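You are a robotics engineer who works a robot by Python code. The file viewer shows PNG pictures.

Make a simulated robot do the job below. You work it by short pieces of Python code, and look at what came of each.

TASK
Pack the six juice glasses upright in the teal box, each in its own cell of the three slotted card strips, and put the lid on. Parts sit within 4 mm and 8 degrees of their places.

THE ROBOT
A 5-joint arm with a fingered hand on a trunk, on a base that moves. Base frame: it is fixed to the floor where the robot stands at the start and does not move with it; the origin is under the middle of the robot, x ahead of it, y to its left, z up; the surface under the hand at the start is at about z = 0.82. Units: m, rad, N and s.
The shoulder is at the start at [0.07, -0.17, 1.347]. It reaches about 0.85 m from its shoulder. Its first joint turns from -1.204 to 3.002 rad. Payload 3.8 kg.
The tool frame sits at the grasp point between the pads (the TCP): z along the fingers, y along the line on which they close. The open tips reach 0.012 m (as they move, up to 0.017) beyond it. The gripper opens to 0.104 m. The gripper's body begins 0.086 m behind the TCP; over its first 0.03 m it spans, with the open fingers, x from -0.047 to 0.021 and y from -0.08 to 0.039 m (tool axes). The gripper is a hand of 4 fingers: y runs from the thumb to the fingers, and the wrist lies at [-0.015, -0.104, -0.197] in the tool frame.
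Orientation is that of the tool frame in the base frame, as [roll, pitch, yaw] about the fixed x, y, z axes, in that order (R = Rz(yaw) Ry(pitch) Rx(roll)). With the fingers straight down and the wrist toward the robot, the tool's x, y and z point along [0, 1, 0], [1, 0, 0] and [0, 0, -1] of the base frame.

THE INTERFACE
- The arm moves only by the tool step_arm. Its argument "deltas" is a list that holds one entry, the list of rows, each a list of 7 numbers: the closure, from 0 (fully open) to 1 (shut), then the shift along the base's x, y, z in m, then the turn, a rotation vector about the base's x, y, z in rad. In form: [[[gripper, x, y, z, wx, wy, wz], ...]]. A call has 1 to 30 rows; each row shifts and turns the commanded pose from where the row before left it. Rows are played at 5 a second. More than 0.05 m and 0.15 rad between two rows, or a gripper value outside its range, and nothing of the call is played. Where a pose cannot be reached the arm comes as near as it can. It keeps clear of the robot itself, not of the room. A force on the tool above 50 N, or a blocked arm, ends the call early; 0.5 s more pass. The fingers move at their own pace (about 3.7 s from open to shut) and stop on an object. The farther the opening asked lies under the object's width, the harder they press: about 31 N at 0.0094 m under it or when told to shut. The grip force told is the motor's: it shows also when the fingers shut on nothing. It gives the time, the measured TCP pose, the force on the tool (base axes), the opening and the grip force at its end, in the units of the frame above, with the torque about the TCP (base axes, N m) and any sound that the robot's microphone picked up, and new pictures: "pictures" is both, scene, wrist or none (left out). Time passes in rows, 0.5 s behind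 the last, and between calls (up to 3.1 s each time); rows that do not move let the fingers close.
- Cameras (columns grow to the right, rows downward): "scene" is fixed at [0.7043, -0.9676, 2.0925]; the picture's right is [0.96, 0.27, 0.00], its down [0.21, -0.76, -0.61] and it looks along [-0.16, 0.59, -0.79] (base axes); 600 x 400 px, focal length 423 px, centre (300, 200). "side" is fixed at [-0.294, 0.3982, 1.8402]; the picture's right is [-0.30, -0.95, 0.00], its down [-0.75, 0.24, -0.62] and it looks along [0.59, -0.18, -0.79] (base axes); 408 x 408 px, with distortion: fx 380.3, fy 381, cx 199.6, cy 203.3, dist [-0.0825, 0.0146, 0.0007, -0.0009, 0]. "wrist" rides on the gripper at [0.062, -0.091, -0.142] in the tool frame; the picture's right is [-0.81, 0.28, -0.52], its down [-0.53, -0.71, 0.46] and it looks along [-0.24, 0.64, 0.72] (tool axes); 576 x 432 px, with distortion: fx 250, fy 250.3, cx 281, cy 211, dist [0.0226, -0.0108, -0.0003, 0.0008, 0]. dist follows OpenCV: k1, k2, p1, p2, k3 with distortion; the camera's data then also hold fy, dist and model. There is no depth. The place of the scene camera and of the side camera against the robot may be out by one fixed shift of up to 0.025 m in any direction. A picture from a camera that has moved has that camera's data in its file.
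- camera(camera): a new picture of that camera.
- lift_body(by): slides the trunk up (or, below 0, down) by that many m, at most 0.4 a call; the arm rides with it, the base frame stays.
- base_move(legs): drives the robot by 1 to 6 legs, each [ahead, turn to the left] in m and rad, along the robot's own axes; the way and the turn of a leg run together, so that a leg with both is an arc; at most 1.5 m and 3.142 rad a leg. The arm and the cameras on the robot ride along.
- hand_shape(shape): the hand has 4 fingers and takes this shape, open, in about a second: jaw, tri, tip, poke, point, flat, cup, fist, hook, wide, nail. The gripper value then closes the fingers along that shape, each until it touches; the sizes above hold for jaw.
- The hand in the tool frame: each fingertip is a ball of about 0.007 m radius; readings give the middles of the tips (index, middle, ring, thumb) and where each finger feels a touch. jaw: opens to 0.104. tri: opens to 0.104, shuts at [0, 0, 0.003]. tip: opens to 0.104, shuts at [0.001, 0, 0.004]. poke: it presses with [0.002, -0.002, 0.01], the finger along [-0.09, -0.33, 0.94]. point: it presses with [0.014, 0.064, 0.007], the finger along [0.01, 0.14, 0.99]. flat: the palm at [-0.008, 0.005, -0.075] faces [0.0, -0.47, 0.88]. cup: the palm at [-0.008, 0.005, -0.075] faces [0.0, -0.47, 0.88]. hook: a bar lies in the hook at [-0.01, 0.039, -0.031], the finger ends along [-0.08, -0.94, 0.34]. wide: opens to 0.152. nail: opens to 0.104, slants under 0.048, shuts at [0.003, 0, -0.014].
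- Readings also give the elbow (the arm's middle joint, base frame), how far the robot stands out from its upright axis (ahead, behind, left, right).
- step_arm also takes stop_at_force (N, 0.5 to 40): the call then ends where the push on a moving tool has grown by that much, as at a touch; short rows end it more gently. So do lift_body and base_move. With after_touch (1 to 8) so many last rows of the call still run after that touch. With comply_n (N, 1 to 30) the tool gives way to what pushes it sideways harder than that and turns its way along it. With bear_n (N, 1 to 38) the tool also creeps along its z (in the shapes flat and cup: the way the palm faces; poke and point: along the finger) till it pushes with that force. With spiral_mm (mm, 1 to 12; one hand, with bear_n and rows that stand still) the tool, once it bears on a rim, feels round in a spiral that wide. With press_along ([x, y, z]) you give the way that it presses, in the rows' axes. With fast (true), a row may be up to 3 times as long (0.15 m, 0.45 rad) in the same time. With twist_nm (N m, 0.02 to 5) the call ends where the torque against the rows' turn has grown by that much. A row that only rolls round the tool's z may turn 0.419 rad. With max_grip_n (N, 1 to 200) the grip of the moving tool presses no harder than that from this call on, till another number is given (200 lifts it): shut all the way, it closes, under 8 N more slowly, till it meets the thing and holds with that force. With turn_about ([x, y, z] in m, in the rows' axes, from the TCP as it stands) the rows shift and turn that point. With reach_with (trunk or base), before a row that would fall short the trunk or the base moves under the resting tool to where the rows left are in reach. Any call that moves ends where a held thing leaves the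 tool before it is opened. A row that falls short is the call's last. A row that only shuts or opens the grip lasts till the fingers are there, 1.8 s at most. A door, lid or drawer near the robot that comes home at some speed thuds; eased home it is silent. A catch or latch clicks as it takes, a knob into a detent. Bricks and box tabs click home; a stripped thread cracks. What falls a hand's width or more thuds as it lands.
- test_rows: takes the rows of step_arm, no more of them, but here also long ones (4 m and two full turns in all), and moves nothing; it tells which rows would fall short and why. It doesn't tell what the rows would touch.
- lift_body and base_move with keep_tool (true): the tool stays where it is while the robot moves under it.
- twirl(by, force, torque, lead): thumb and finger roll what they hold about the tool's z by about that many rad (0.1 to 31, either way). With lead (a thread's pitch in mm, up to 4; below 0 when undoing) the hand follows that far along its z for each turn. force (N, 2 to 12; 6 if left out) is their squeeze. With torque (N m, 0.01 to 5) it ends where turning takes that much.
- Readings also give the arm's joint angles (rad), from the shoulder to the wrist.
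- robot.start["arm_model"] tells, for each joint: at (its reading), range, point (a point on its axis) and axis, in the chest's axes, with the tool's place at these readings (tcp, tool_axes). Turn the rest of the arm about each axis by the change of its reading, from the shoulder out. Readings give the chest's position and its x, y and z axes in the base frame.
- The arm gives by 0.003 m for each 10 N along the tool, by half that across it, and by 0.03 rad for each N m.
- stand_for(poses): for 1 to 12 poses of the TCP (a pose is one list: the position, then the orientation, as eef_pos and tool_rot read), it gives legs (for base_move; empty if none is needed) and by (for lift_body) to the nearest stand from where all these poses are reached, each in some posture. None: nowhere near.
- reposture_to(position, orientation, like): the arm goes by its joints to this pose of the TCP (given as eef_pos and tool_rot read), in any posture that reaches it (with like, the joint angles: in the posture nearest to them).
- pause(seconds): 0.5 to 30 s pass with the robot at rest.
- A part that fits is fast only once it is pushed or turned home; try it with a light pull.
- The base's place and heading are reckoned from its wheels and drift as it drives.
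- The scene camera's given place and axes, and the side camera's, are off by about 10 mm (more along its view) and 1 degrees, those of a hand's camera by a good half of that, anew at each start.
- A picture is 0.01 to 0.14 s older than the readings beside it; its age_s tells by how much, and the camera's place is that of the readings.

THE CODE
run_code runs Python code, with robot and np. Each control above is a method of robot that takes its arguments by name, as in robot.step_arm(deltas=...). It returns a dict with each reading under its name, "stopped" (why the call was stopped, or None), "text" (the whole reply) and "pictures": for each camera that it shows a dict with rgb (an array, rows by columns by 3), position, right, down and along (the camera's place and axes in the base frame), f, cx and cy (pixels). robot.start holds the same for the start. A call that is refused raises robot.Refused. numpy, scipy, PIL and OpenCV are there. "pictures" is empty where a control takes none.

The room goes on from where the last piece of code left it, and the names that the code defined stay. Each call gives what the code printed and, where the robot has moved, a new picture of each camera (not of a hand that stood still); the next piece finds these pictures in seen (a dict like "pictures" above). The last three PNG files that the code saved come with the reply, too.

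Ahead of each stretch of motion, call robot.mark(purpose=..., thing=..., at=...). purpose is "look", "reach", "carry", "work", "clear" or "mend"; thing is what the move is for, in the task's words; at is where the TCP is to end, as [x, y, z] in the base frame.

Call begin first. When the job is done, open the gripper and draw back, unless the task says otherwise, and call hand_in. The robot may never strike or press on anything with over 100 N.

Request:
begin()

```text
The code runs in /workdir/runs/start0.
clock: 0.0
eef_pos: [0.4102, -0.2427, 1.0279]
tool_rot: [3.141, 0.0, 1.571]
force: [-0.5, 0.9, 0.2]
wrist_torque: [-0.02, 0.04, 0.0]
opening: 0.1037
finger_force: 0.1
shape: jaw
fingertips: [[0.006, 0.0583, 0.0025], [-0.0098, 0.0591, 0.0037], [-0.0285, 0.059, 0.0002], [0.0007, -0.0583, 0.0017]]
joint angles: [-0.925, 2.489, 0.0, 2.421, 0.0, -0.85, 2.489]
elbow: [0.305, -0.3739, 1.4839]
trunk travel left (down, up): [-0.799, 0.141]
robot x, y, heading: [0.0005, 0.0009, -0.0]
stands out: [0.487, 0.272, 0.309, 0.452]
chest position: [-0.0007, -0.0014, 1.3457]
chest axes: [[1.0, 0.0, -0.0001], [0.0, 1.0, 0.0002], [0.0001, -0.0002, 1.0]]
at 0 s; pictures: scene, wrist, side
```

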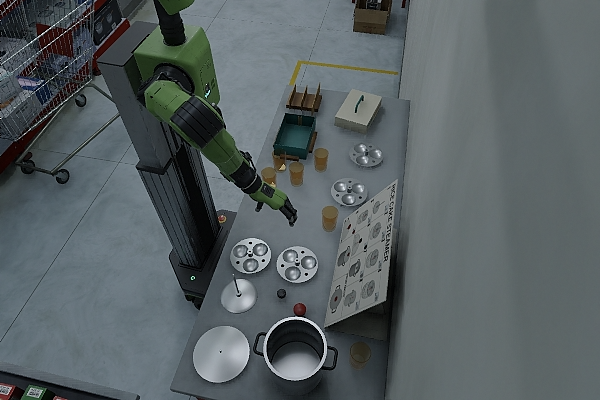

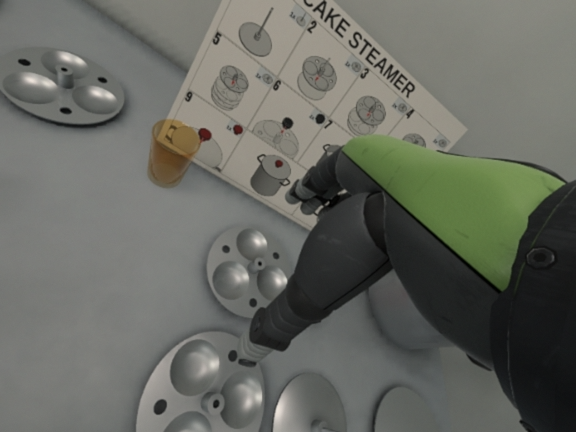

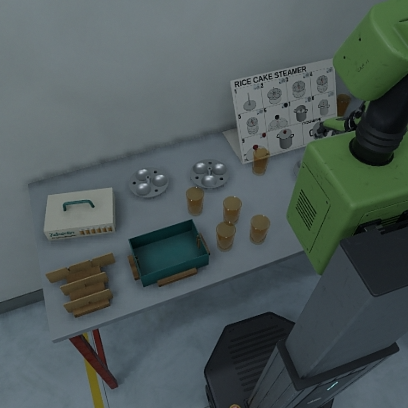

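```python
from PIL import Image
import json
print(robot.start.keys())
print(robot.start['arm_model'])
P=robot.start['pictures']
for k,v in P.items():
    print(k,{a:b for a,b in v.items() if a!='rgb'})
def crop(p,box,s,name):
    im=Image.fromarray(np.array(p['rgb']).astype(np.uint8)).crop(box)
    im=im.resize((im.width*s,im.height*s),Image.BICUBIC); im.save(name)
crop(P['scene'],(240,70,400,250),6,'a.png')
crop(P['side'],(30,170,230,330),6,'b.png')
crop(P['side'],(170,80,370,270),5,'c.png')
```

```text
dict_keys(['stopped', 'text', 'clock', 'eef_pos', 'tool_rot', 'force', 'wrist_torque', 'opening', 'finger_force', 'shape', 'fingertips', 'joint angles', 'elbow', 'trunk travel left (down, up)', 'robot x, y, heading', 'stands out', 'chest position', 'chest axes', 'pictures', 'arm_model'])
{'at': [-0.92502, 2.48936, 0.0, 2.42077, 0.0, -0.84998, 2.48936], 'range': [[-1.15192, 2.96706], [-0.40143, 2.56563], [0.0, 0.0], [0.03491, 2.51327], [0.0, 0.0], [-2.00713, 2.00713], [-3.00197, 3.00197]], 'point': [[0.0699, -0.1001, 0.0001], [0.0699, -0.1693, 0.0001], [0.1346, -0.2311, 0.0488], [0.3033, -0.3753, 0.1389], [0.3219, -0.3459, 0.0501], [0.3065, -0.258, -0.1208], [0.3396, -0.258, -0.1648]], 'axis': [[0.0, -1.0, 0.0002], [-0.6019, 0.0002, 0.7986], [0.0, 0.0, 0.0], [0.4847, 0.7949, 0.3651], [0.0, 0.0, 0.0], [0.4847, 0.7949, 0.3651], [0.6019, -0.0001, -0.7986]], 'slides': [False, False, False, False, False, False, False], 'tcp': [0.411, -0.2431, -0.3181], 'tool_axes': [[0.0, 1.0, -0.0002], [1.0, 0.0, 0.0001], [0.0001, -0.0002, -1.0]]}
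scene {'position': array([ 0.7043, -0.9676,  2.0925]), 'right': array([0.9626, 0.2709, 0.    ]), 'down': array([ 0.215 , -0.764 , -0.6083]), 'along': array([-0.1648,  0.5856, -0.7937]), 'f': 423.4, 'cx': 300.0, 'cy': 200.0, 'age_s': 0.034}
wrist {'position': array([ 0.3204, -0.1816,  1.171 ]), 'right': array([ 0.2752, -0.8104,  0.5172]), 'down': array([-0.7137, -0.5327, -0.4549]), 'along': array([ 0.6442, -0.244 , -0.725 ]), 'f': 250.0, 'cx': 281.0, 'cy': 211.0, 'fy': 250.3, 'dist': array([ 0.0226, -0.0108, -0.0003,  0.0008,  0.    ]), 'model': 'radial', 'age_s': 0.019}
side {'position': array([-0.294 ,  0.3982,  1.8402]), 'right': array([-0.2992, -0.9542,  0.    ]), 'down': array([-0.7504,  0.2353, -0.6177]), 'along': array([ 0.5894, -0.1848, -0.7864]), 'f': 380.3, 'cx': 199.6, 'cy': 203.3, 'fy': 381.0, 'dist': array([-0.0825,  0.0146,  0.0007, -0.0009,  0.    ]), 'model': 'radial', 'age_s': 0.03}
at 0 s; pictures: a.png, b.png, c.png
```

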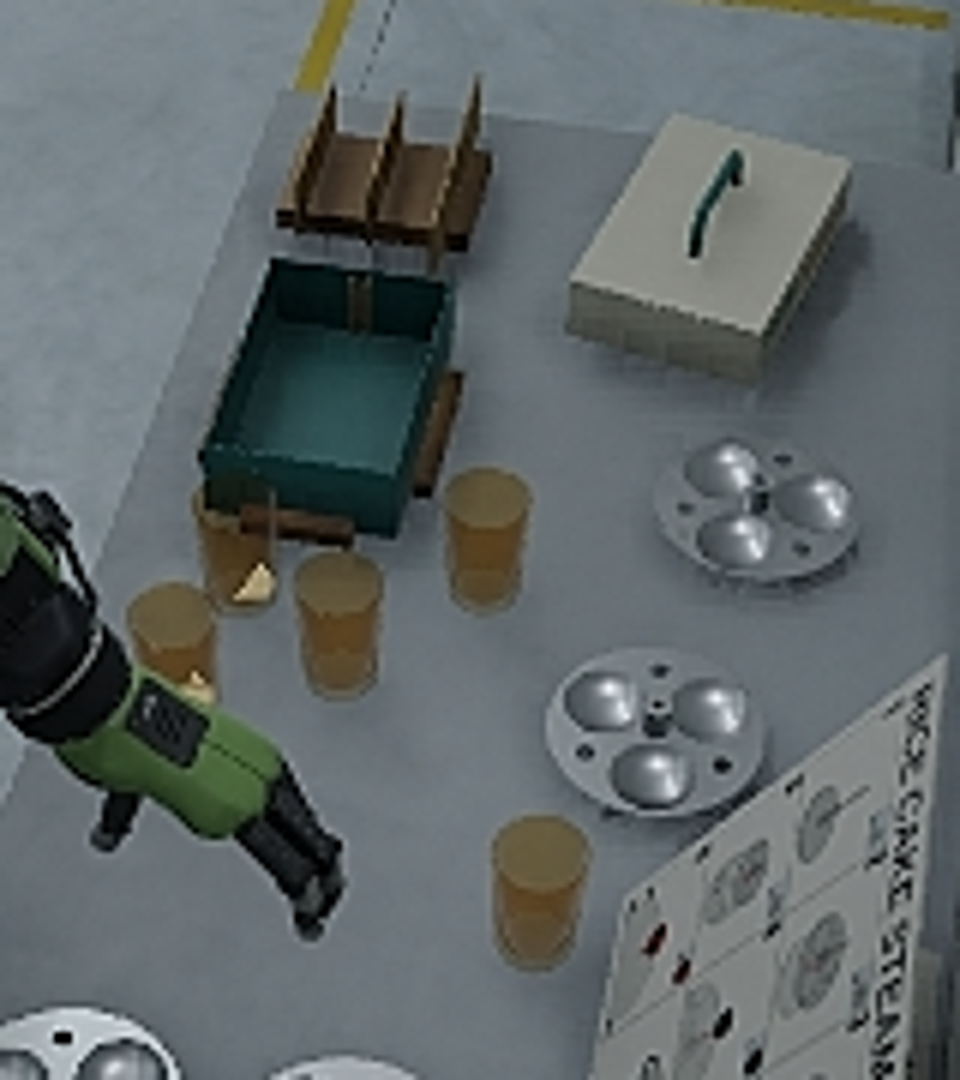

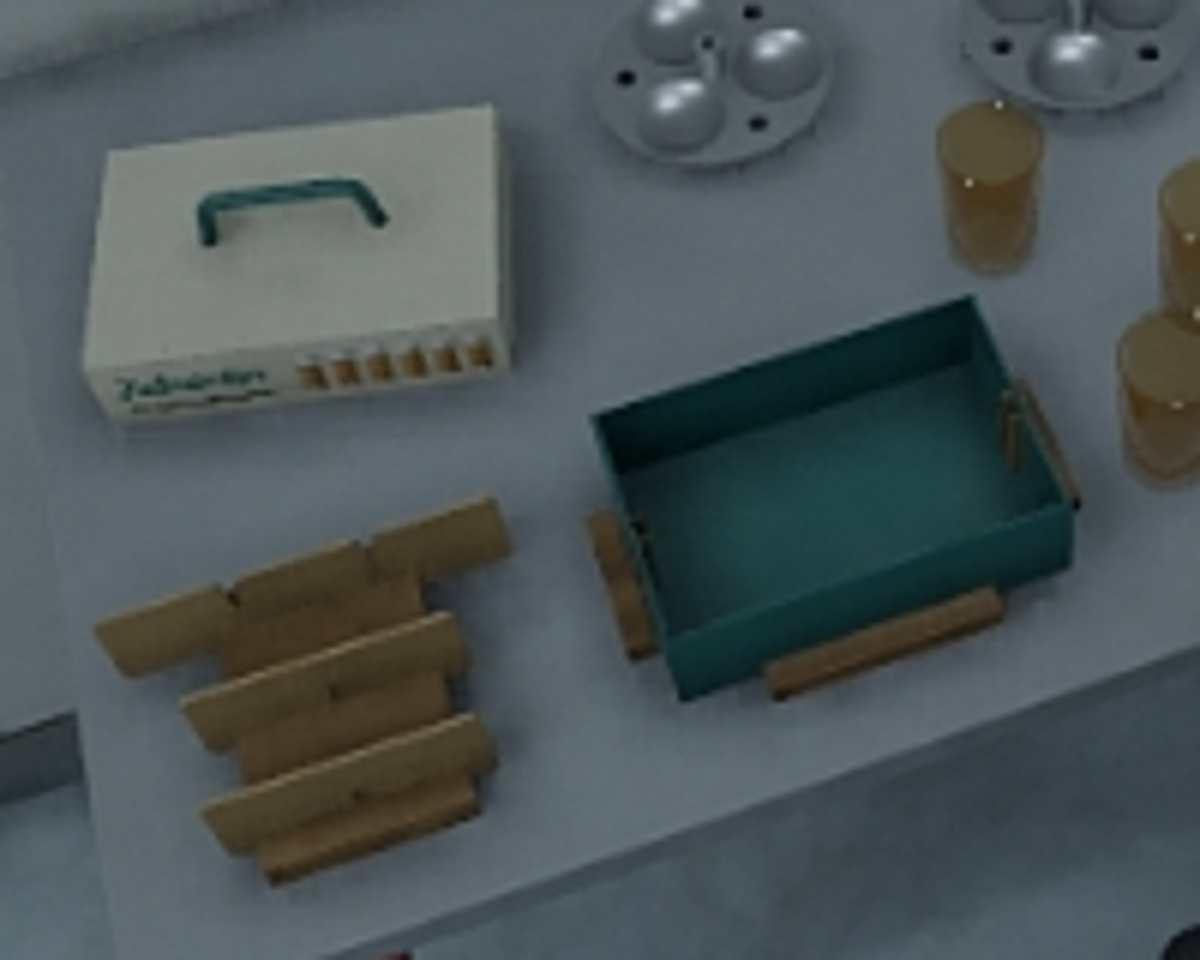

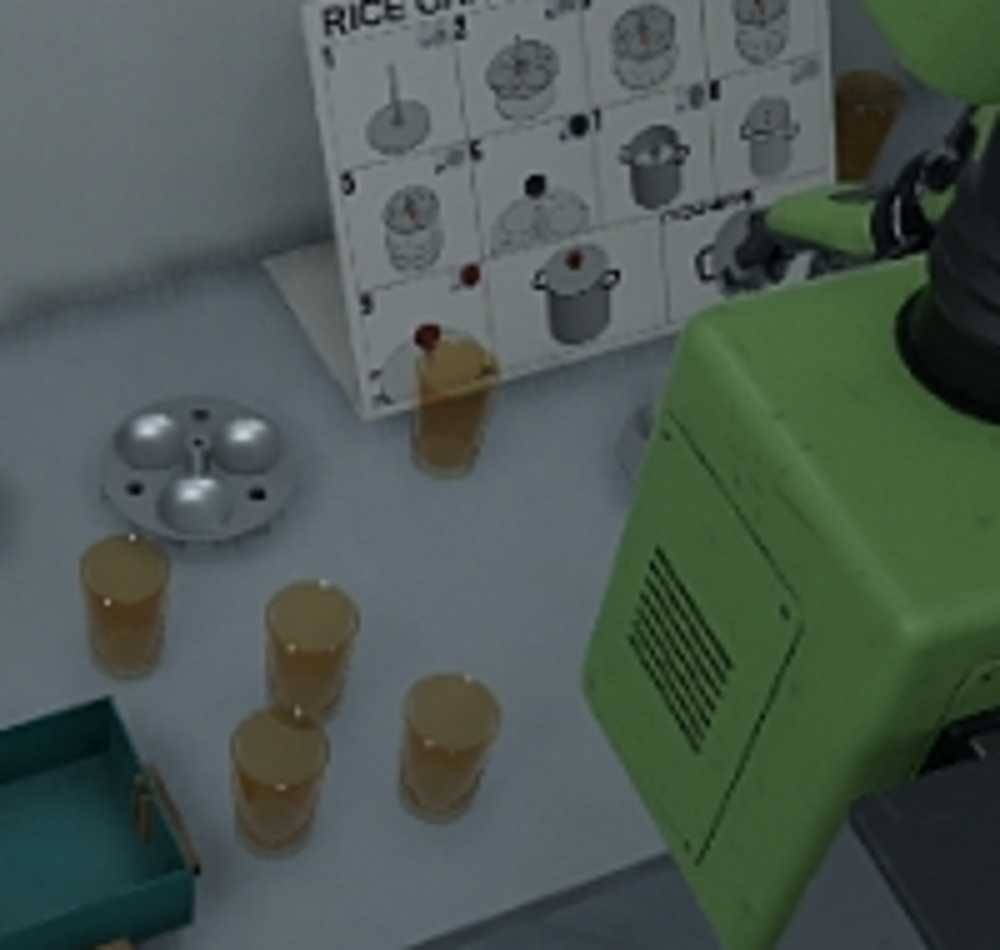

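```python
import cv2
def avg(cam,n=8):
    ps=[robot.camera(camera=cam)['pictures'][cam] for i in range(n)]
    p=dict(ps[0]); p['rgb']=np.mean([np.array(q['rgb'],float) for q in ps],0); return p
S0=avg('scene'); D0=avg('side'); W0=avg('wrist',4)
def crop(p,box,s,name,gain=1.0,grid=0):
    a=np.clip(np.array(p['rgb'],float)*gain,0,255)
    x0,y0,x1,y1=box
    im=cv2.resize(a[y0:y1,x0:x1].astype(np.float32),None,fx=s,fy=s,interpolation=cv2.INTER_CUBIC)
    im=np.clip(im,0,255).astype(np.uint8).copy()
    if grid:
        for x in range((x0//grid+1)*grid,x1,grid):
            X=int((x-x0+0.5)*s); cv2.line(im,(X,0),(X,8),(255,255,0),1); cv2.putText(im,str(x),(X-12,20),0,0.4,(255,255,0),1)
        for y in range((y0//grid+1)*grid,y1,grid):
            Y=int((y-y0+0.5)*s); cv2.line(im,(0,Y),(8,Y),(255,255,0),1); cv2.putText(im,str(y),(10,Y+4),0,0.4,(255,255,0),1)
    Image.fromarray(im).save(name)
crop(S0,(160,170,420,400),4,'a.png',1.4)
crop(S0,(265,75,335,165),12,'b.png',1.8)
crop(D0,(40,245,130,325),12,'c.png',1.8)
print(robot.pause.__doc__)
```

```text
None
at 0 s; pictures: a.png, b.png, c.png
```

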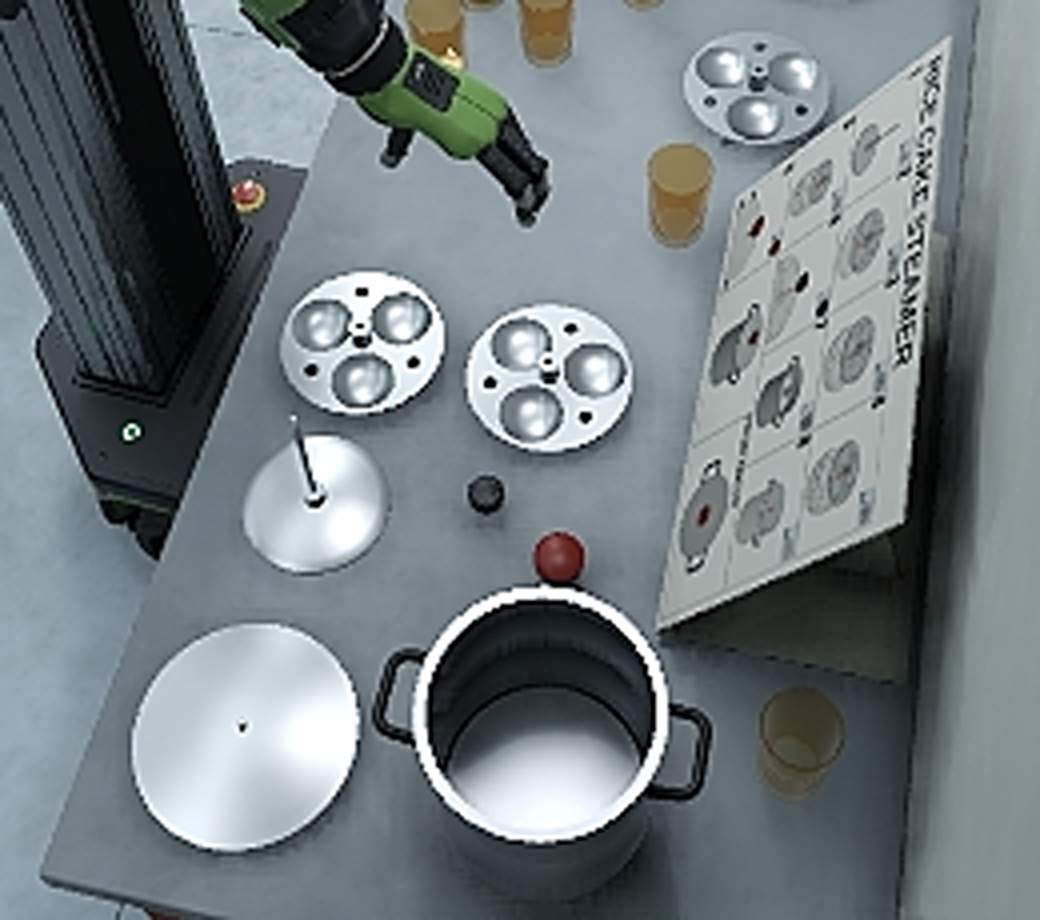

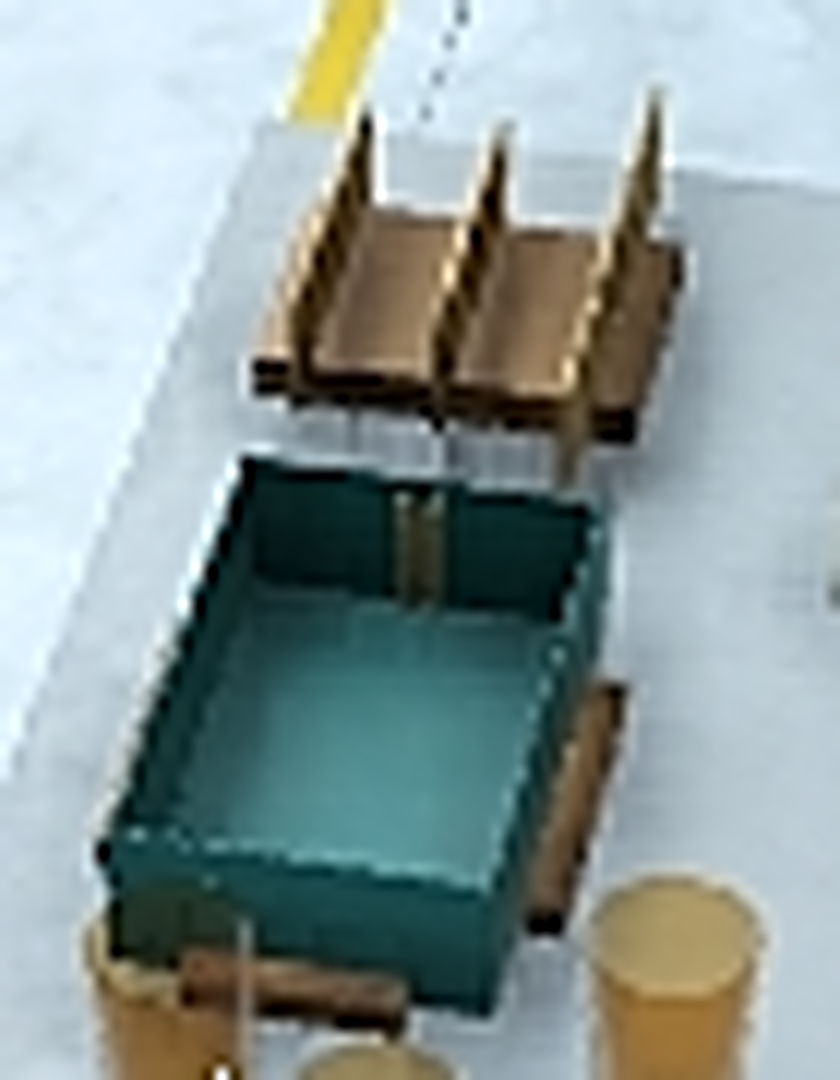

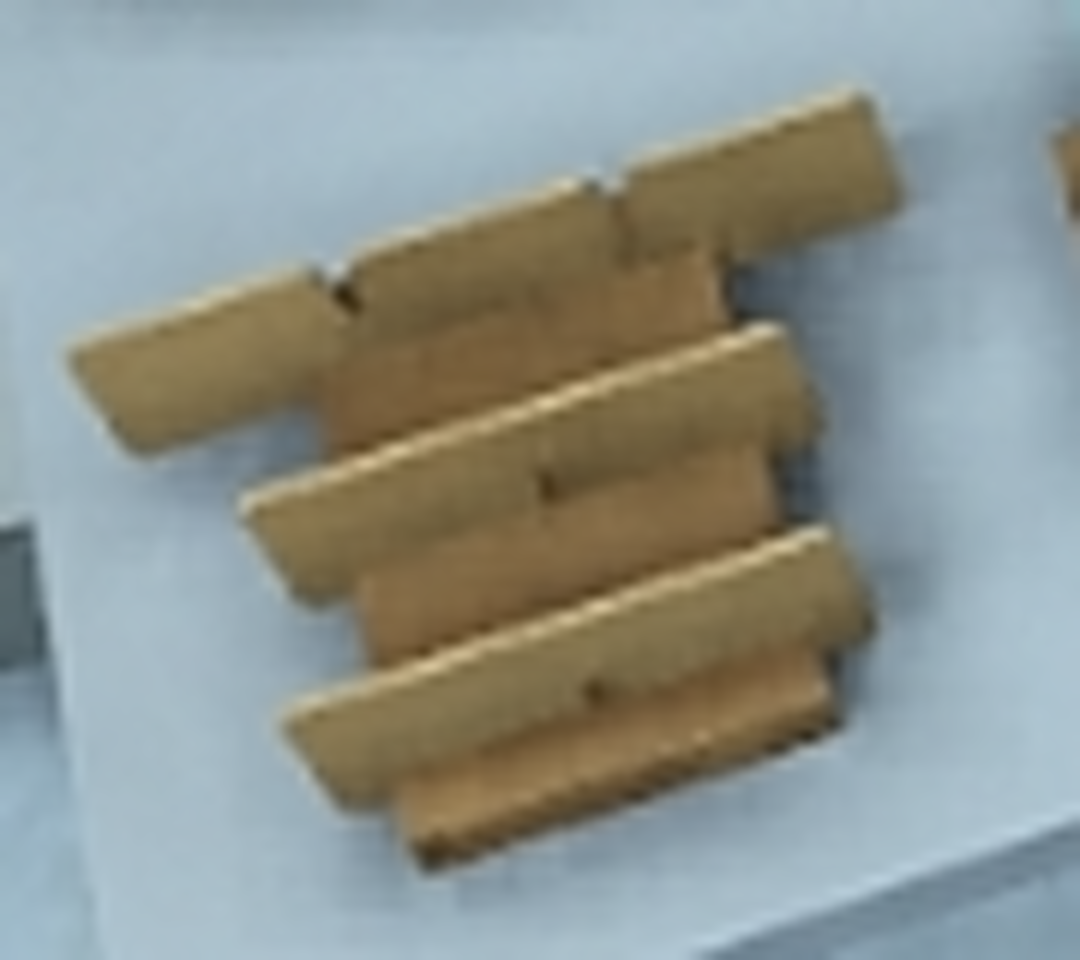

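```python
from scipy.spatial.transform import Rotation as Rot
from scipy.optimize import least_squares
np.set_printoptions(precision=4,suppress=True,linewidth=150)
def KD(p):
    K=np.array([[p['f'],0,p['cx']],[0,p.get('fy',p['f']),p['cy']],[0,0,1.]]); return K,np.array(p.get('dist',np.zeros(5)),float)
def RC(p):
    R=np.array([p['right'],p['down'],p['along']],float); u,s,v=np.linalg.svd(R); return u@v
def proj(p,X):
    X=np.atleast_2d(np.array(X,float)); K,d=KD(p); Y=(X-p['position'])@RC(p).T
    x=Y[:,0]/Y[:,2]; y=Y[:,1]/Y[:,2]; r2=x*x+y*y; k=1+d[0]*r2+d[1]*r2**2+d[4]*r2**3
    xd=x*k+2*d[2]*x*y+d[3]*(r2+2*x*x); yd=y*k+d[2]*(r2+2*y*y)+2*d[3]*x*y
    return np.c_[K[0,0]*xd+K[0,2],K[1,1]*yd+K[1,2]]
def ray(p,uv):
    K,d=KD(p); n=cv2.undistortPoints(np.array(uv,float).reshape(1,1,2),K,d).ravel()
    v=RC(p).T@np.array([n[0],n[1],1]); return v/np.linalg.norm(v)
def onz(p,uv,z):
    v=ray(p,uv); return p['position']+v*(z-p['position'][2])/v[2]
def tri(obs):
    A=np.zeros((3,3)); b=np.zeros(3)
    for p,uv in obs:
        v=ray(p,uv); M=np.eye(3)-np.outer(v,v); A+=M; b+=M@p['position']
    X=np.linalg.solve(A,b); return X,[np.round(proj(p,X)[0]-uv,1) for p,uv in obs]
def cp(box,s,X,Y): return np.array([box[0]+(X+0.5)/s-0.5, box[1]+(Y+0.5)/s-0.5])
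crop(D0,(120,210,220,295),12,'a.png',2.0)
crop(D0,(35,180,125,250),12,'b.png',1.5)
crop(S0,(325,80,395,175),11,'c.png',1.5)
```

```text
at 0 s; pictures: a.png, b.png, c.png
```

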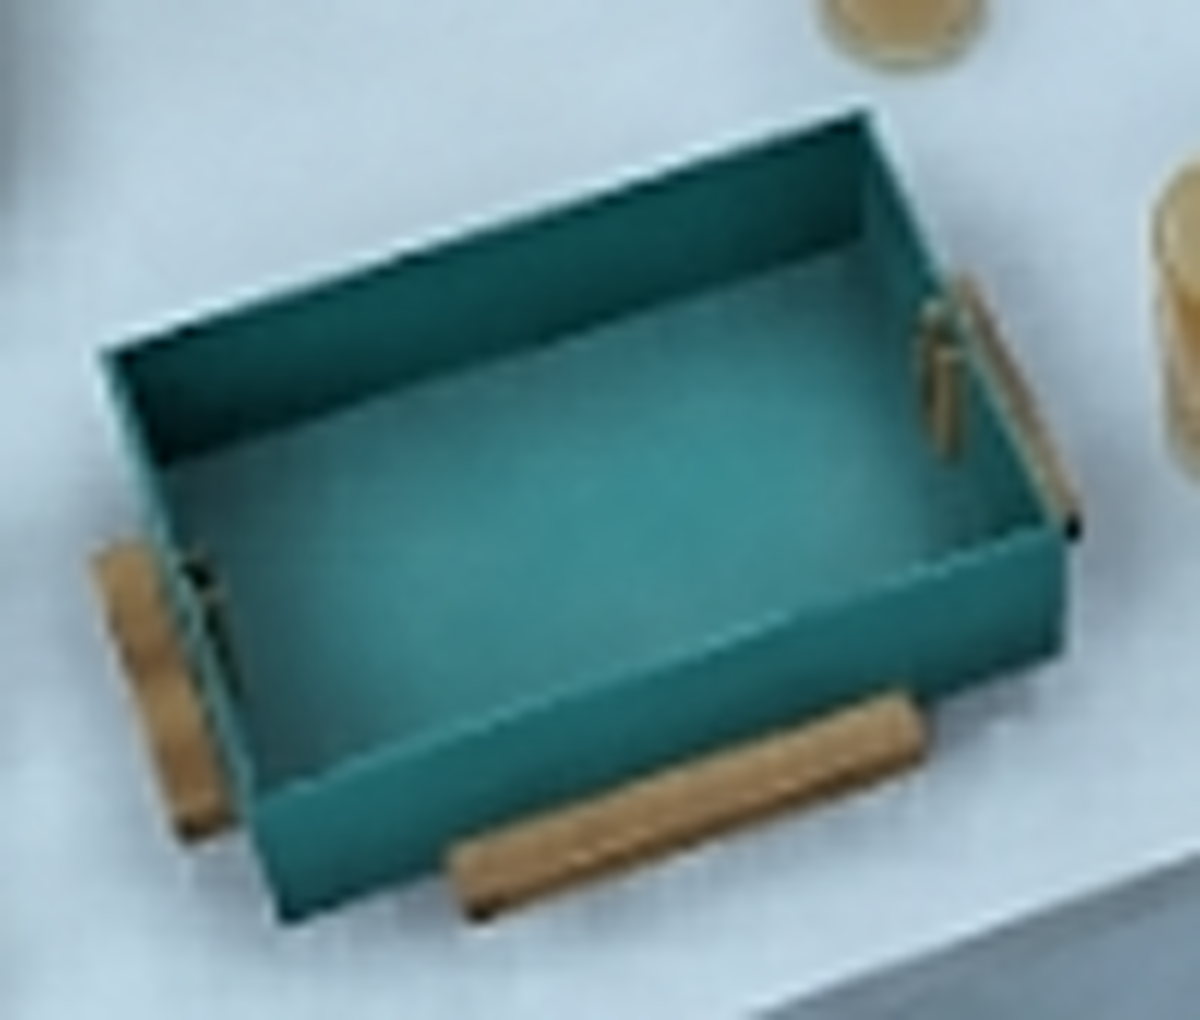

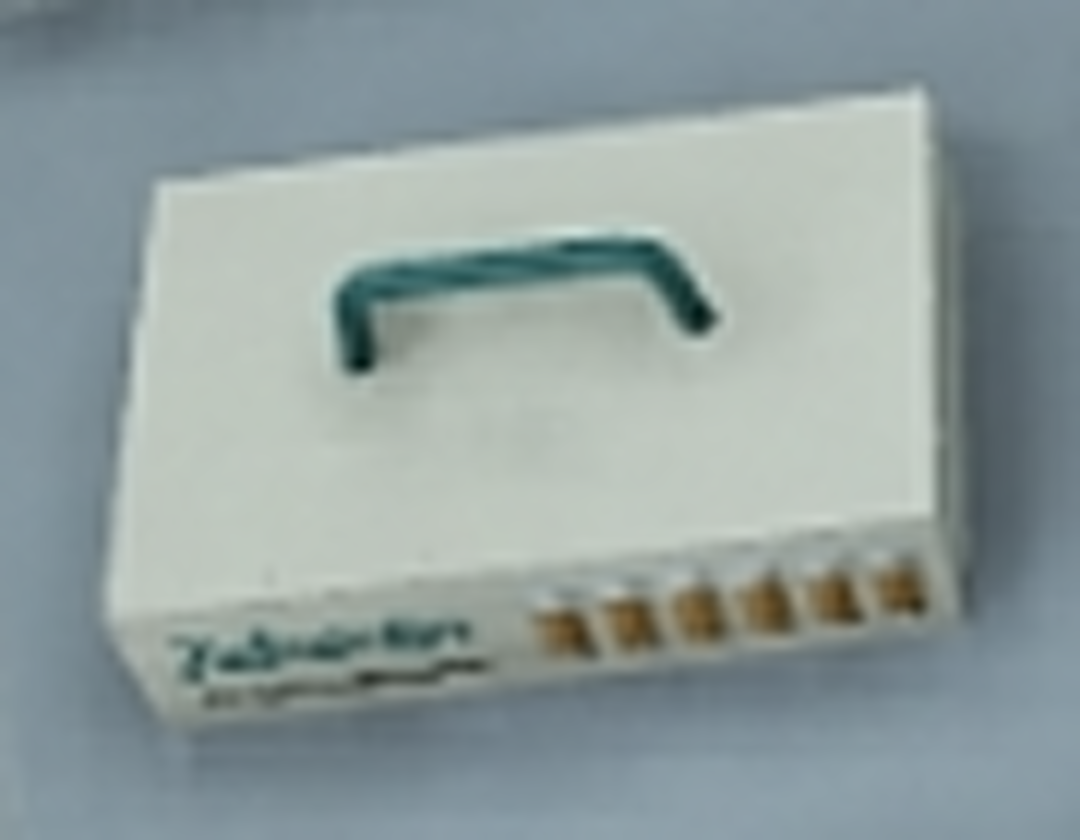

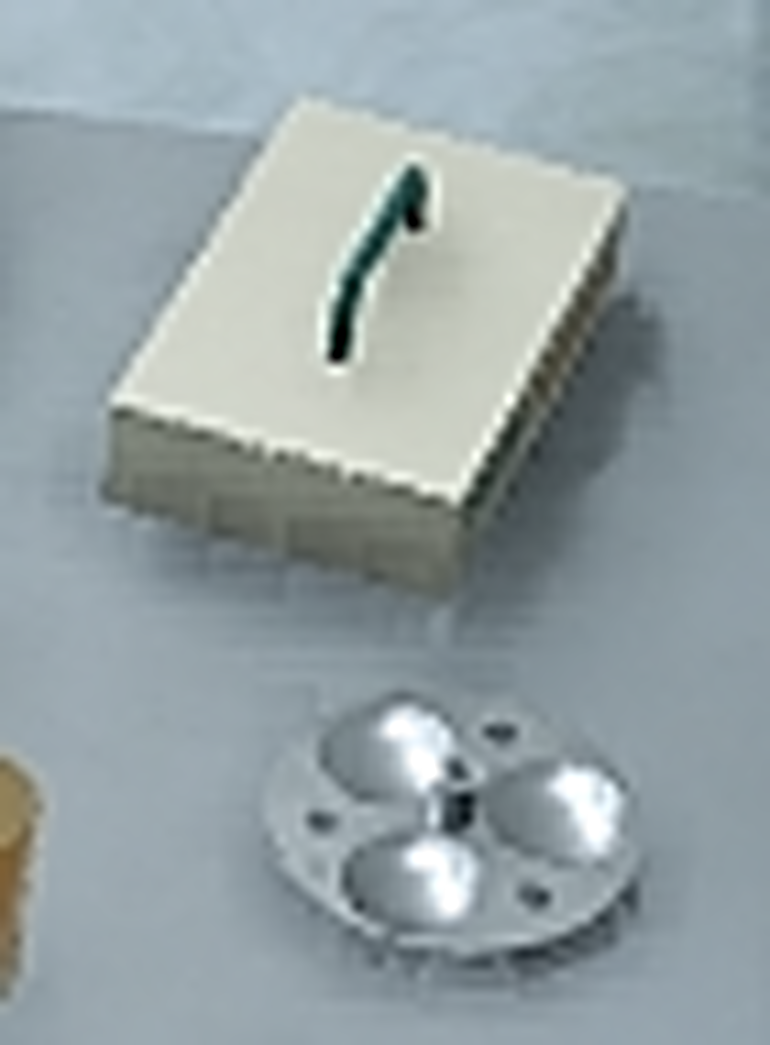

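```python
sb=lambda X,Y:cp((265,75),12,X,Y); sl=lambda X,Y:cp((325,80),11,X,Y); sa=lambda X,Y:cp((240,70),6,X,Y); sp=lambda X,Y:cp((160,170),4,X,Y)
db=lambda X,Y:cp((120,210),12,X,Y); dl=lambda X,Y:cp((35,180),12,X,Y); ds=lambda X,Y:cp((40,245),12,X,Y); dc=lambda X,Y:cp((170,80),5,X,Y); dd=lambda X,Y:cp((30,170),6,X,Y)
OBS={
'box+x+y':(sb(603,500),db(102,350)),
'box-x+y':(sb(240,455),db(252,797)),
'box-x-y':(sb(100,835),db(1068,520)),
'box+x-y':(sb(500,888),db(868,108)),
'boxb-x-y':(sb(112,955),db(1063,655)),
'lid+x+y':(sl(627,185),dl(158,185)),
'lid-x+y':(sl(303,97),dl(108,618)),
'lid-x-y':(sl(108,405),dl(932,513)),
'lid+x-y':(sl(462,503),dl(922,90)),
'lidb-x-y':(sl(102,498),dl(960,620)),
'h-y':(sl(338,355),dl(703,322)),
'h+y':(sl(413,225),dl(357,365)),
'L+y':(sb(657,88),ds(68,350)),
'L-y':(sb(570,375),ds(865,88)),
'S1+y':(sb(503,122),ds(240,505)),
'S1-y':(sb(435,320),ds(778,325)),
'S2+y':(sb(367,105),ds(280,722)),
'S2-y':(sb(290,305),ds(828,530)),
'g1':(sa(488,497),dc(125,570)),
'g2':(sa(339,583),dc(312,618)),
'g3':(sa(235,505),dc(280,750)),
'g4':(sa(172,615),dc(451,711)),
'g5':(sa(541,851),dc(458,362)),
'g6':(sp(802,728),dc(868,93)),
'tray1':(sl(458,768),dd(708,43)),
'tray2':(sa(659,706),dc(198,441)),
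'signTL':(sp(950,37),dc(302,2)),
'signBL':(sp(733,195),dc(364,418)),
}
for k,(a,b) in OBS.items(): print(k,*tri([(S0,a),(D0,b)]))
AM=robot.start['arm_model']
q0=np.array(AM['at']); ax=np.array(AM['axis']); pt=np.array(AM['point']); rng=np.array(AM['range']); J=[0,1,3,5,6]
def fk(q):
    R=np.eye(3); t=np.zeros(3); pts=[]
    for j in J:
        pts.append(R@pt[j]+t)
        Rj=Rot.from_rotvec(ax[j]/np.linalg.norm(ax[j])*(q[j]-q0[j])).as_matrix(); tj=pt[j]-Rj@pt[j]
        t=R@tj+t; R=R@Rj
    return R@np.array(AM['tcp'])+t, R@np.array(AM['tool_axes']).T, pts
print(fk(q0))
print(fk(np.zeros(7)))
```

```text
box+x+y [0.3834 0.4174 0.8448] [array([ 0.3, -0.3]), array([0.5, 0.4])]
box-x+y [0.2477 0.4073 0.8423] [array([ 0.3, -0.2]), array([0.4, 0.3])]
box-x-y [0.2601 0.1969 0.8502] [array([-0.2,  0.1]), array([-0.2, -0.1])]
box+x-y [0.398  0.2087 0.8501] [array([-0.4,  0.2]), array([-0.4, -0.4])]
boxb-x-y [0.2587 0.199  0.7871] [array([-0.5,  0.3]), array([-0.7, -0.5])]
lid+x+y [0.6449 0.6487 0.8352] [array([ 0.9, -1. ]), array([1.3, 1.2])]
lid-x+y [0.501  0.6735 0.8301] [array([ 0.7, -0.7]), array([1. , 0.9])]
lid-x-y [0.4654 0.4536 0.8348] [array([ 0.7, -0.6]), array([1. , 0.9])]
lid+x-y [0.6127 0.4318 0.8383] [array([ 0.8, -0.7]), array([0.9, 0.8])]
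lidb-x-y [0.4659 0.4551 0.7835] [array([ 0.7, -0.6]), array([0.9, 0.8])]
h-y [0.5483 0.5047 0.8372] [array([ 0.6, -0.5]), array([0.8, 0.7])]
h+y [0.5629 0.5992 0.8341] [array([ 0.9, -0.8]), array([1.2, 1.1])]
L+y [0.3409 0.6772 0.8317] [array([ 0.7, -0.7]), array([1.2, 1. ])]
L-y [0.3531 0.4759 0.8465] [array([-0.2,  0.1]), array([-0.3, -0.2])]
S1+y [0.287  0.6399 0.8307] [array([ 0.6, -0.5]), array([1. , 0.9])]
S1-y [0.295  0.5065 0.8376] [array([ 0.4, -0.3]), array([0.6, 0.5])]
S2+y [0.2304 0.6376 0.8277] [array([ 0.4, -0.3]), array([0.7, 0.6])]
S2-y [0.2385 0.5039 0.8343] [array([ 0.4, -0.3]), array([0.6, 0.5])]
g1 [0.4682 0.1763 0.881 ] [array([ 0., -0.]), array([0., 0.])]
g2 [0.3943 0.0745 0.8825] [array([-0.3,  0.2]), array([-0.3, -0.2])]
g3 [0.308  0.1271 0.8768] [array([-0.3,  0.1]), array([-0.3, -0.2])]
g4 [0.3    0.0186 0.8835] [array([-0.5,  0.2]), array([-0.5, -0.4])]
g5 [ 0.5697 -0.1028  0.8939] [array([ 0.2, -0.1]), array([0.2, 0.1])]
g6 [ 0.7616 -0.5538  0.8971] [array([-0.2,  0.1]), array([-0.1, -0.1])]
tray1 [0.6356 0.3004 0.8247] [array([ 0.5, -0.4]), array([0.6, 0.5])]
tray2 [0.6092 0.0772 0.8287] [array([ 0.3, -0.2]), array([0.3, 0.2])]
signTL [ 0.7668 -0.0478  1.0722] [array([ 0.8, -0.6]), array([0.6, 0.6])]
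signBL [ 0.6143 -0.0571  0.8065] [array([ 0.3, -0.2]), array([0.3, 0.2])]
(array([ 0.411 , -0.2431, -0.3181]), array([[ 0.    ,  1.    ,  0.0001],
       [ 1.    ,  0.    , -0.0002],
       [-0.0002,  0.0001, -1.    ]]), [array([ 0.0699, -0.1001,  0.0001]), array([ 0.0699, -0.1693,  0.0001]), array([ 0.3033, -0.3753,  0.1389]), array([ 0.3065, -0.258 , -0.1208]), array([ 0.3396, -0.258 , -0.1648])])
(array([ 0.0349, -0.1546, -0.8434]), array([[ 0.0001,  0.7987, -0.6017],
       [ 1.    , -0.0004, -0.0003],
       [-0.0004, -0.6017, -0.7987]]), [array([ 0.0699, -0.1001,  0.0001]), array([ 0.0699, -0.1693,  0.0001]), array([ 0.0996, -0.1695, -0.3394]), array([ 0.0701, -0.1695, -0.6229]), array([ 0.0701, -0.1695, -0.6779])])
at 0 s; pictures: none, as the robot has not moved
```

```python
for row in [[0,0,0,-0.03,0,0,0],[0,0,0,-0.06,0,0,0],[0,0,0,-0.15,0,0,0],[0,0,0,0.1,0,0,0],[0,0,0.1,0,0,0,0],[0,0,0.3,0,0,0,0],[0,0,0.5,0,0,0,0],[0,0.15,0,0,0,0,0],[0,0,0,0,0,0,0.5],[0,0,0,0,0,0,1.57],[0,0,0,0,0,0,-1.57]]:
    r=robot.test_rows(deltas=[[row]]); print(row,r['text'])
print(r.keys())
print(robot.stand_for(poses=[[0.347,0.577,0.87,np.pi,0,1.63],[0.322,0.308,0.87,np.pi,0,1.63]]))
```

```text
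[0, 0, 0, -0.03, 0, 0, 0] would fall short: row 1 (row 1: the arm can't take that pose from this posture; short by 0.027 m and 0.0 rad; no clear posture reaches the last pose from here; it does with the tool turned by [-0.262, 0.0, 0.0] rad about the base axes; with reach_with the robot looks for a place from which the rows are in reach)
fingertips at the last pose, as now bent (base frame): [[0.469, -0.237, 0.995], [0.47, -0.254, 0.994], [0.47, -0.271, 0.998], [0.352, -0.243, 0.996]]
[0, 0, 0, -0.06, 0, 0, 0] would fall short: row 1 (row 1: the arm can't take that pose from this posture; short by 0.057 m and 0.0 rad; no clear posture reaches the last pose from here; with reach_with the robot looks for a place from which the rows are in reach)
fingertips at the last pose, as now bent (base frame): [[0.469, -0.237, 0.965], [0.47, -0.254, 0.964], [0.47, -0.271, 0.968], [0.352, -0.243, 0.966]]
[0, 0, 0, -0.15, 0, 0, 0] would fall short: row 1 (row 1: the arm can't take that pose from this posture; short by 0.147 m and 0.0 rad; the last pose is in reach with the trunk moved by -0.15 m; with reach_with the robot looks for a place from which the rows are in reach)
fingertips at the last pose, as now bent (base frame): [[0.469, -0.237, 0.875], [0.47, -0.254, 0.874], [0.47, -0.271, 0.878], [0.352, -0.243, 0.876]]
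[0, 0, 0, 0.1, 0, 0, 0] would fall short: row 1 (row 1: the arm can't take that pose from this posture; short by 0.098 m and 0.0 rad; the last pose is in reach with the trunk moved by 0.1 m; with reach_with the robot looks for a place from which the rows are in reach)
fingertips at the last pose, as now bent (base frame): [[0.469, -0.237, 1.125], [0.47, -0.254, 1.124], [0.47, -0.271, 1.128], [0.352, -0.243, 1.126]]
[0, 0, 0.1, 0, 0, 0, 0] would fall short: row 1 (row 1: joint 2 at its end (1 is at the shoulder); short by 0.091 m and 0.0 rad; no clear posture reaches the last pose from here; it does with the base -0.3 m ahead and 0.0 to the left and the trunk moved by -0.3; with reach_with the robot looks for a place from which the rows are in reach)
fingertips at the last pose, as now bent (base frame): [[0.469, -0.137, 1.025], [0.47, -0.154, 1.024], [0.47, -0.171, 1.028], [0.352, -0.143, 1.026]]
[0, 0, 0.3, 0, 0, 0, 0] would fall short: row 1 (row 1: joint 2 at its end (1 is at the shoulder); short by 0.291 m and 0.0 rad; no clear posture reaches the last pose from here; with reach_with the robot looks for a place from which the rows are in reach)
fingertips at the last pose, as now bent (base frame): [[0.469, 0.063, 1.025], [0.47, 0.046, 1.024], [0.47, 0.029, 1.028], [0.352, 0.057, 1.026]]
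[0, 0, 0.5, 0, 0, 0, 0] would fall short: row 1 (row 1: joint 2 at its end (1 is at the shoulder); short by 0.491 m and 0.0 rad; no clear posture reaches the last pose from here; with reach_with the robot looks for a place from which the rows are in reach)
fingertips at the last pose, as now bent (base frame): [[0.469, 0.263, 1.025], [0.47, 0.246, 1.024], [0.47, 0.229, 1.028], [0.352, 0.257, 1.026]]
[0, 0.15, 0, 0, 0, 0, 0] would fall short: row 1 (row 1: joint 2 at its end (1 is at the shoulder); short by 0.124 m and 0.0 rad; no clear posture reaches the last pose from here; it does with the tool turned by [-0.192, 0.192, 0.0] rad about the base axes; with reach_with the robot looks for a place from which the rows are in reach)
fingertips at the last pose, as now bent (base frame): [[0.619, -0.237, 1.025], [0.62, -0.254, 1.024], [0.62, -0.271, 1.028], [0.502, -0.243, 1.026]]
[0, 0, 0, 0, 0, 0, 0.5] would fall short: row 1 (row 1: the arm can't take that pose from this posture; short by 0.001 m and 0.471 rad; no clear posture reaches the last pose from here; it does with the tool turned by [0.07, 0.244, 0.0] rad about the base axes; with reach_with the robot looks for a place from which the rows are in reach)
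fingertips at the last pose, as now bent (base frame): [[0.459, -0.21, 1.025], [0.468, -0.225, 1.024], [0.476, -0.24, 1.028], [0.359, -0.272, 1.026]]
[0, 0, 0, 0, 0, 0, 1.57] would fall short: row 1 (row 1: the arm can't take that pose from this posture; short by 0.002 m and 1.536 rad; no clear posture reaches the last pose from here; with reach_with the robot looks for a place from which the rows are in reach)
fingertips at the last pose, as now bent (base frame): [[0.405, -0.185, 1.025], [0.422, -0.184, 1.024], [0.439, -0.184, 1.028], [0.411, -0.302, 1.026]]
[0, 0, 0, 0, 0, 0, -1.57] would fall short: row 1 (row 1: the arm can't take that pose from this posture; short by 0.003 m and 1.536 rad; no clear posture reaches the last pose from here; with reach_with the robot looks for a place from which the rows are in reach)
fingertips at the last pose, as now bent (base frame): [[0.417, -0.301, 1.025], [0.4, -0.302, 1.024], [0.383, -0.302, 1.028], [0.411, -0.184, 1.026]]
dict_keys(['stopped', 'text', 'would fall short', 'fingertips at the last pose, as now bent (base frame)', 'pictures'])
{'stopped': None, 'text': 'legs: None\nby: None', 'legs': None, 'by': None, 'pictures': {}}
at 0 s; pictures: scene, wrist, side
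```

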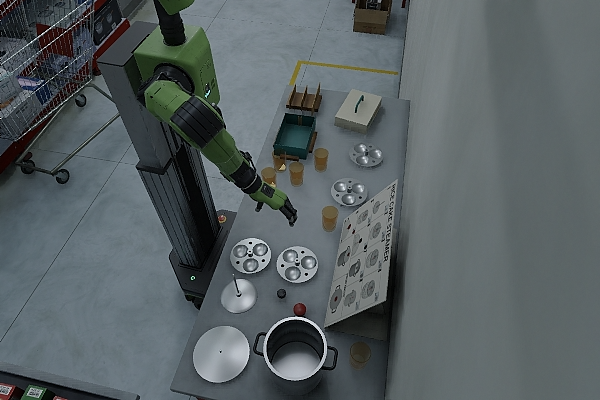

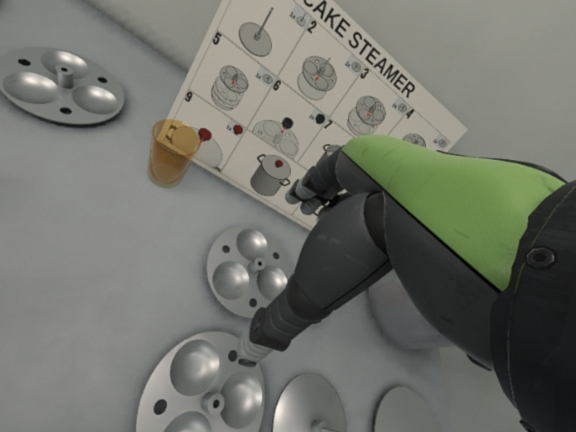

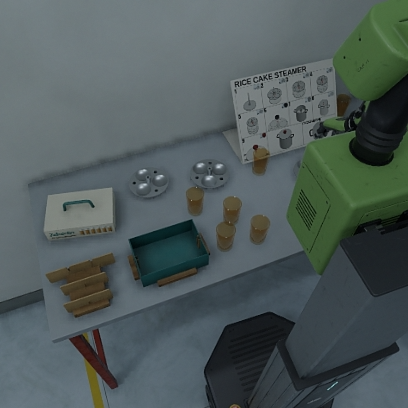

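```python
def Rz(a): return Rot.from_rotvec([0,0,a]).as_matrix()
RD=np.array([[0,1,0],[1,0,0],[0,0,-1.]])
def Rt(yaw,tx=0,ty=0): return Rz(yaw)@RD@Rot.from_rotvec([tx,0,0]).as_matrix()@Rot.from_rotvec([0,ty,0]).as_matrix()
def rodr(a,t):
    K=np.array([[0,-a[2],a[1]],[a[2],0,-a[0]],[-a[1],a[0],0]]); return np.eye(3)+np.sin(t)*K+(1-np.cos(t))*K@K
axn={j:ax[j]/np.linalg.norm(ax[j]) for j in J}; TCP0=np.array(AM['tcp']); TA0=Rot.from_matrix(np.array(AM['tool_axes']).T).as_matrix()
def fk(q,full=False):
    R=np.eye(3); t=np.zeros(3); pts=[]; axs=[]
    for j in J:
        pts.append(R@pt[j]+t); axs.append(R@axn[j])
        Rj=rodr(axn[j],q[j]-q0[j]); tj=pt[j]-Rj@pt[j]
        t=R@tj+t; R=R@Rj
    if full: return R@TCP0+t,R@TA0,pts,axs
    return R@TCP0+t,R@TA0,pts
pz,Rzero,ptz,axz=fk(np.zeros(7),True); print(axz)
w_t=Rzero.T@(ptz[3]-pz); a_t=Rzero.T@axz[4]; print(w_t,a_t)
SH=ptz[1]
def wrap(a): return (a+np.pi)%(2*np.pi)-np.pi
def ikz(x,y,R,margin=0.0,zs=np.linspace(-0.85,0.3,461)):
    # all solutions (z, q) in chest frame
    a=R@a_t; W=np.c_[np.full_like(zs,x),np.full_like(zs,y),zs]+R@w_t-SH
    out=[]
    def frames(W,sn,sx):
        n=np.cross(W,a); n/=np.linalg.norm(n,axis=-1,keepdims=True)+1e-12; n=n*sn
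        e=np.cross(n,[0,1,0]); e/=np.linalg.norm(e,axis=-1,keepdims=True)+1e-12; e=e*sx
        u=np.cross(e,n); E=0.0297*e-0.3395*u
        return n,e,u,E
    L2=np.linalg.norm(ptz[3]-ptz[2])
    for sn in(1,-1):
        for sx in (1,-1):
            n,e,u,E=frames(W,sn,sx); g=np.linalg.norm(W-E,axis=1)-L2
            for i in np.where((g[:-1]*g[1:]<0)&(abs(g[:-1]-g[1:])<0.05))[0]:
                f=g[i]/(g[i]-g[i+1]); z=zs[i]+f*(zs[i+1]-zs[i]); Wi=W[i]+f*(W[i+1]-W[i])
                n1,e1,u1,E1=frames(Wi,sn,sx)
                q=np.zeros(7); q[0]=np.arctan2(e1[2],e1[0])
                R0=rodr(axz[0],q[0]); nn=R0.T@n1; q[1]=np.arctan2(nn[2],nn[1])*np.sign(axz[1][0])
                F=np.c_[e1,n1,u1]; d=F.T@(Wi-E1); d0=ptz[3]-ptz[2]
                s=np.sign(axz[2][1])
                q[3]=wrap(np.arctan2(d[0],d[2])-np.arctan2(d0[0],d0[2]))*s
                aa=F.T@a; q[5]=wrap((np.arctan2(aa[0],aa[2])-np.arctan2(axz[4][0],axz[4][2]))*s-q[3])
                _,Rq,_=fk(q); rv=Rot.from_matrix(R@Rq.T).as_rotvec(); q[6]=rv@a
                if all(rng[j,0]+margin<=q[j]<=rng[j,1]-margin for j in J): out.append((z,q))
    return out
print(ikz(0.411,-0.2431,Rt(0)))
import matplotlib; matplotlib.use('Agg')
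```

```text
[array([ 0.    , -1.    ,  0.0002]), array([-1.    ,  0.    , -0.0001]), array([-0.    , -1.    ,  0.0003]), array([-0.    , -1.    ,  0.0003]), array([ 0.0002, -0.0004, -1.    ])]
[-0.015  -0.1046 -0.1973] [0.0001 0.6018 0.7986]
[(np.float64(-0.31817221245799926), array([-0.925 ,  2.4888,  0.    ,  2.4206,  0.    , -0.8498,  2.4889]))]
Traceback (most recent call last):
  File "code6", line 46, in <module>
    import matplotlib; matplotlib.use('Agg')
    ^^^^^^^^^^^^^^^^^
ModuleNotFoundError: No module named 'matplotlib'
at 0 s; pictures: none, as the robot has not moved
```

```python
def rmap(R,xs=np.arange(0.8,-0.31,-0.1),ys=np.arange(0.4,-0.91,-0.1)):
    print('     '+' '.join('%8.2f'%y for y in ys))
    for x in xs:
        s='%5.2f'%x; anyy=False
        for y in ys:
            o=[z for z,q in ikz(x,y,R,0.03) if z<-0.1]; anyy|=len(o)>0
            s+=' %8s'%('/'.join('%d'%round(-z*100) for z in sorted(o)) or '.')
        if anyy: print(s)
for yaw in [-120,-90,-60,-30,0,30,60,90,120]:
    print('yaw',yaw); rmap(Rt(np.radians(yaw)))
```

```text
2        .        .        .
 0.00        .        .        .        .        .        .        .        .        .       66       73        .        .        .
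yaw -90
         0.40     0.30     0.20     0.10     0.00    -0.10    -0.20    -0.30    -0.40    -0.50    -0.60    -0.70    -0.80    -0.90
 0.50        .        .        .        .        .        .        .        .        .        .    40/17        .        .        .
 0.40        .        .        .        .        .        .        .        .        .       49       57       53    32/16        .
 0.30        .        .        .        .        .        .        .        .       44       56       64        .        .        .
 0.20        .        .        .        .        .        .        .        .       47       58       66        .        .        .
 0.10        .        .        .        .        .        .        .        .        .       53       64        .        .        .
-0.10        .        .        .        .        .        .        .        .        .        .        .       61        .        .
-0.20        .        .        .        .        .        .        .        .        .        .        .       55       38        .
-0.30        .        .        .        .        .        .        .        .        .       38       47    43/14        .        .
yaw -60
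         0.40     0.30     0.20     0.10     0.00    -0.10    -0.20    -0.30    -0.40    -0.50    -0.60    -0.70    -0.80    -0.90
 0.60        .        .        .        .        .        .        .        .        .    33/20    41/14        .        .        .
 0.50        .        .        .        .        .        .        .        .       34       53        .        .        .        .
 0.40        .        .        .        .        .        .        .        .       45       59        .        .        .        .
 0.30        .        .        .        .        .        .        .        .       47       59        .        .        .        .
 0.20        .        .        .        .        .        .        .        .        .        .       53       49        .        .
 0.10        .        .        .        .        .        .        .        .        .        .        .       56       45        .
 0.00        .        .        .        .        .        .        .        .        .        .        .       61       46        .
-0.10        .        .        .        .        .        .        .        .        .        .        .        .       11        .
-0.20        .        .        .        .        .        .        .        .        .        .       55       47        .        .
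yaw -30
         0.40     0.30     0.20     0.10     0.00    -0.10    -0.20    -0.30    -0.40    -0.50    -0.60    -0.70    -0.80    -0.90
 0.70        .        .        .        .        .        .        .        .    45/10        .        .        .        .        .
 0.60        .        .        .        .        .        .        .        .       61        .        .        .        .        .
 0.50        .        .        .        .        .        .        .       42        .        .        .        .        .        .
 0.40        .        .        .        .        .        .        .       46       71       43       42       37        .        .
 0.30        .        .        .        .        .        .        .       42    58/44       49       48       43       30        .
 0.20        .        .        .        .        .        .        .        .        .       66       57       50       36        .
 0.10        .        .        .        .        .        .        .        .        .       74       64       54       38        .
 0.00        .        .        .        .        .        .        .        .        .       72       65       54    31/14        .
-0.20        .        .        .        .        .        .        .        .        .        .       51        .        .        .
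yaw 0
         0.40     0.30     0.20     0.10     0.00    -0.10    -0.20    -0.30    -0.40    -0.50    -0.60    -0.70    -0.80    -0.90
 0.60        .        .        .        .        .        .        .        .       27       23        .        .        .        .
 0.50        .        .        .        .        .        .        .       32       34       34       29        .        .        .
 0.40        .        .        .        .        .        .        .       35       40       42       39       29        .        .
 0.30        .        .        .        .        .        .        .       40       48       50       47       39        .        .
 0.20        .        .        .        .        .       51       50       55       57       56       53       44        .        .
 0.10        .        .        .        .        .       65       65       65       64       61       56       46        .        .
 0.00        .        .        .        .       69       70       70       69       67       63       57       45        .        .
-0.10        .        .        .        .       69       71       71       70       67       62       54       33        .        .
-0.20        .        .        .        .       66       68       68       66       63       56       43        .        .        .
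-0.30        .        .        .        .        .       60       60        .        .        .        .        .        .        .
yaw 30
         0.40     0.30     0.20     0.10     0.00    -0.10    -0.20    -0.30    -0.40    -0.50    -0.60    -0.70    -0.80    -0.90
 0.70        .        .        .       42        .        .        .        .        .        .        .        .        .        .
 0.60        .        .        .        .    29/17        .        .        .        .        .        .        .        .        .
 0.50        .        .        .        .       45        .        .       26       30       28        .        .        .        .
 0.40        .        .        .        .        .        .       26       36       40       40       33        .        .        .
 0.30        .        .        .       77        .        .        .       43       47       47       42       27        .        .
 0.20        .        .        .        .        .        .        .        .       52       52       47       35        .        .
 0.10        .        .        .        .        .        .        .        .        .        .       50       37        .        .
 0.00        .        .        .        .        .        .        .        .        .        .        .       31        .        .
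yaw 60
         0.40     0.30     0.20     0.10     0.00    -0.10    -0.20    -0.30    -0.40    -0.50    -0.60    -0.70    -0.80    -0.90
 0.50        .        .        .        .        .        .        .       15       22       12        .        .        .        .
 0.40        .        .        .        .        .        .       24       35       38       35       23        .        .        .
 0.30        .        .        .        .        .        .       35       43       45       44       36        .        .        .
yaw 90
         0.40     0.30     0.20     0.10     0.00    -0.10    -0.20    -0.30    -0.40    -0.50    -0.60    -0.70    -0.80    -0.90
 0.40        .        .        .        .        .        .        .       32       35       32        .        .        .        .
 0.30        .        .        .        .        .        .       34        .        .        .        .        .        .        .
yaw 120
         0.40     0.30     0.20     0.10     0.00    -0.10    -0.20    -0.30    -0.40    -0.50    -0.60    -0.70    -0.80    -0.90
 0.40        .        .        .        .        .        .        .       33        .        .        .        .        .        .
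 0.30        .        .        .        .        .        .       32        .        .        .        .        .        .        .
at 0 s; pictures: none, as the robot has not moved
```

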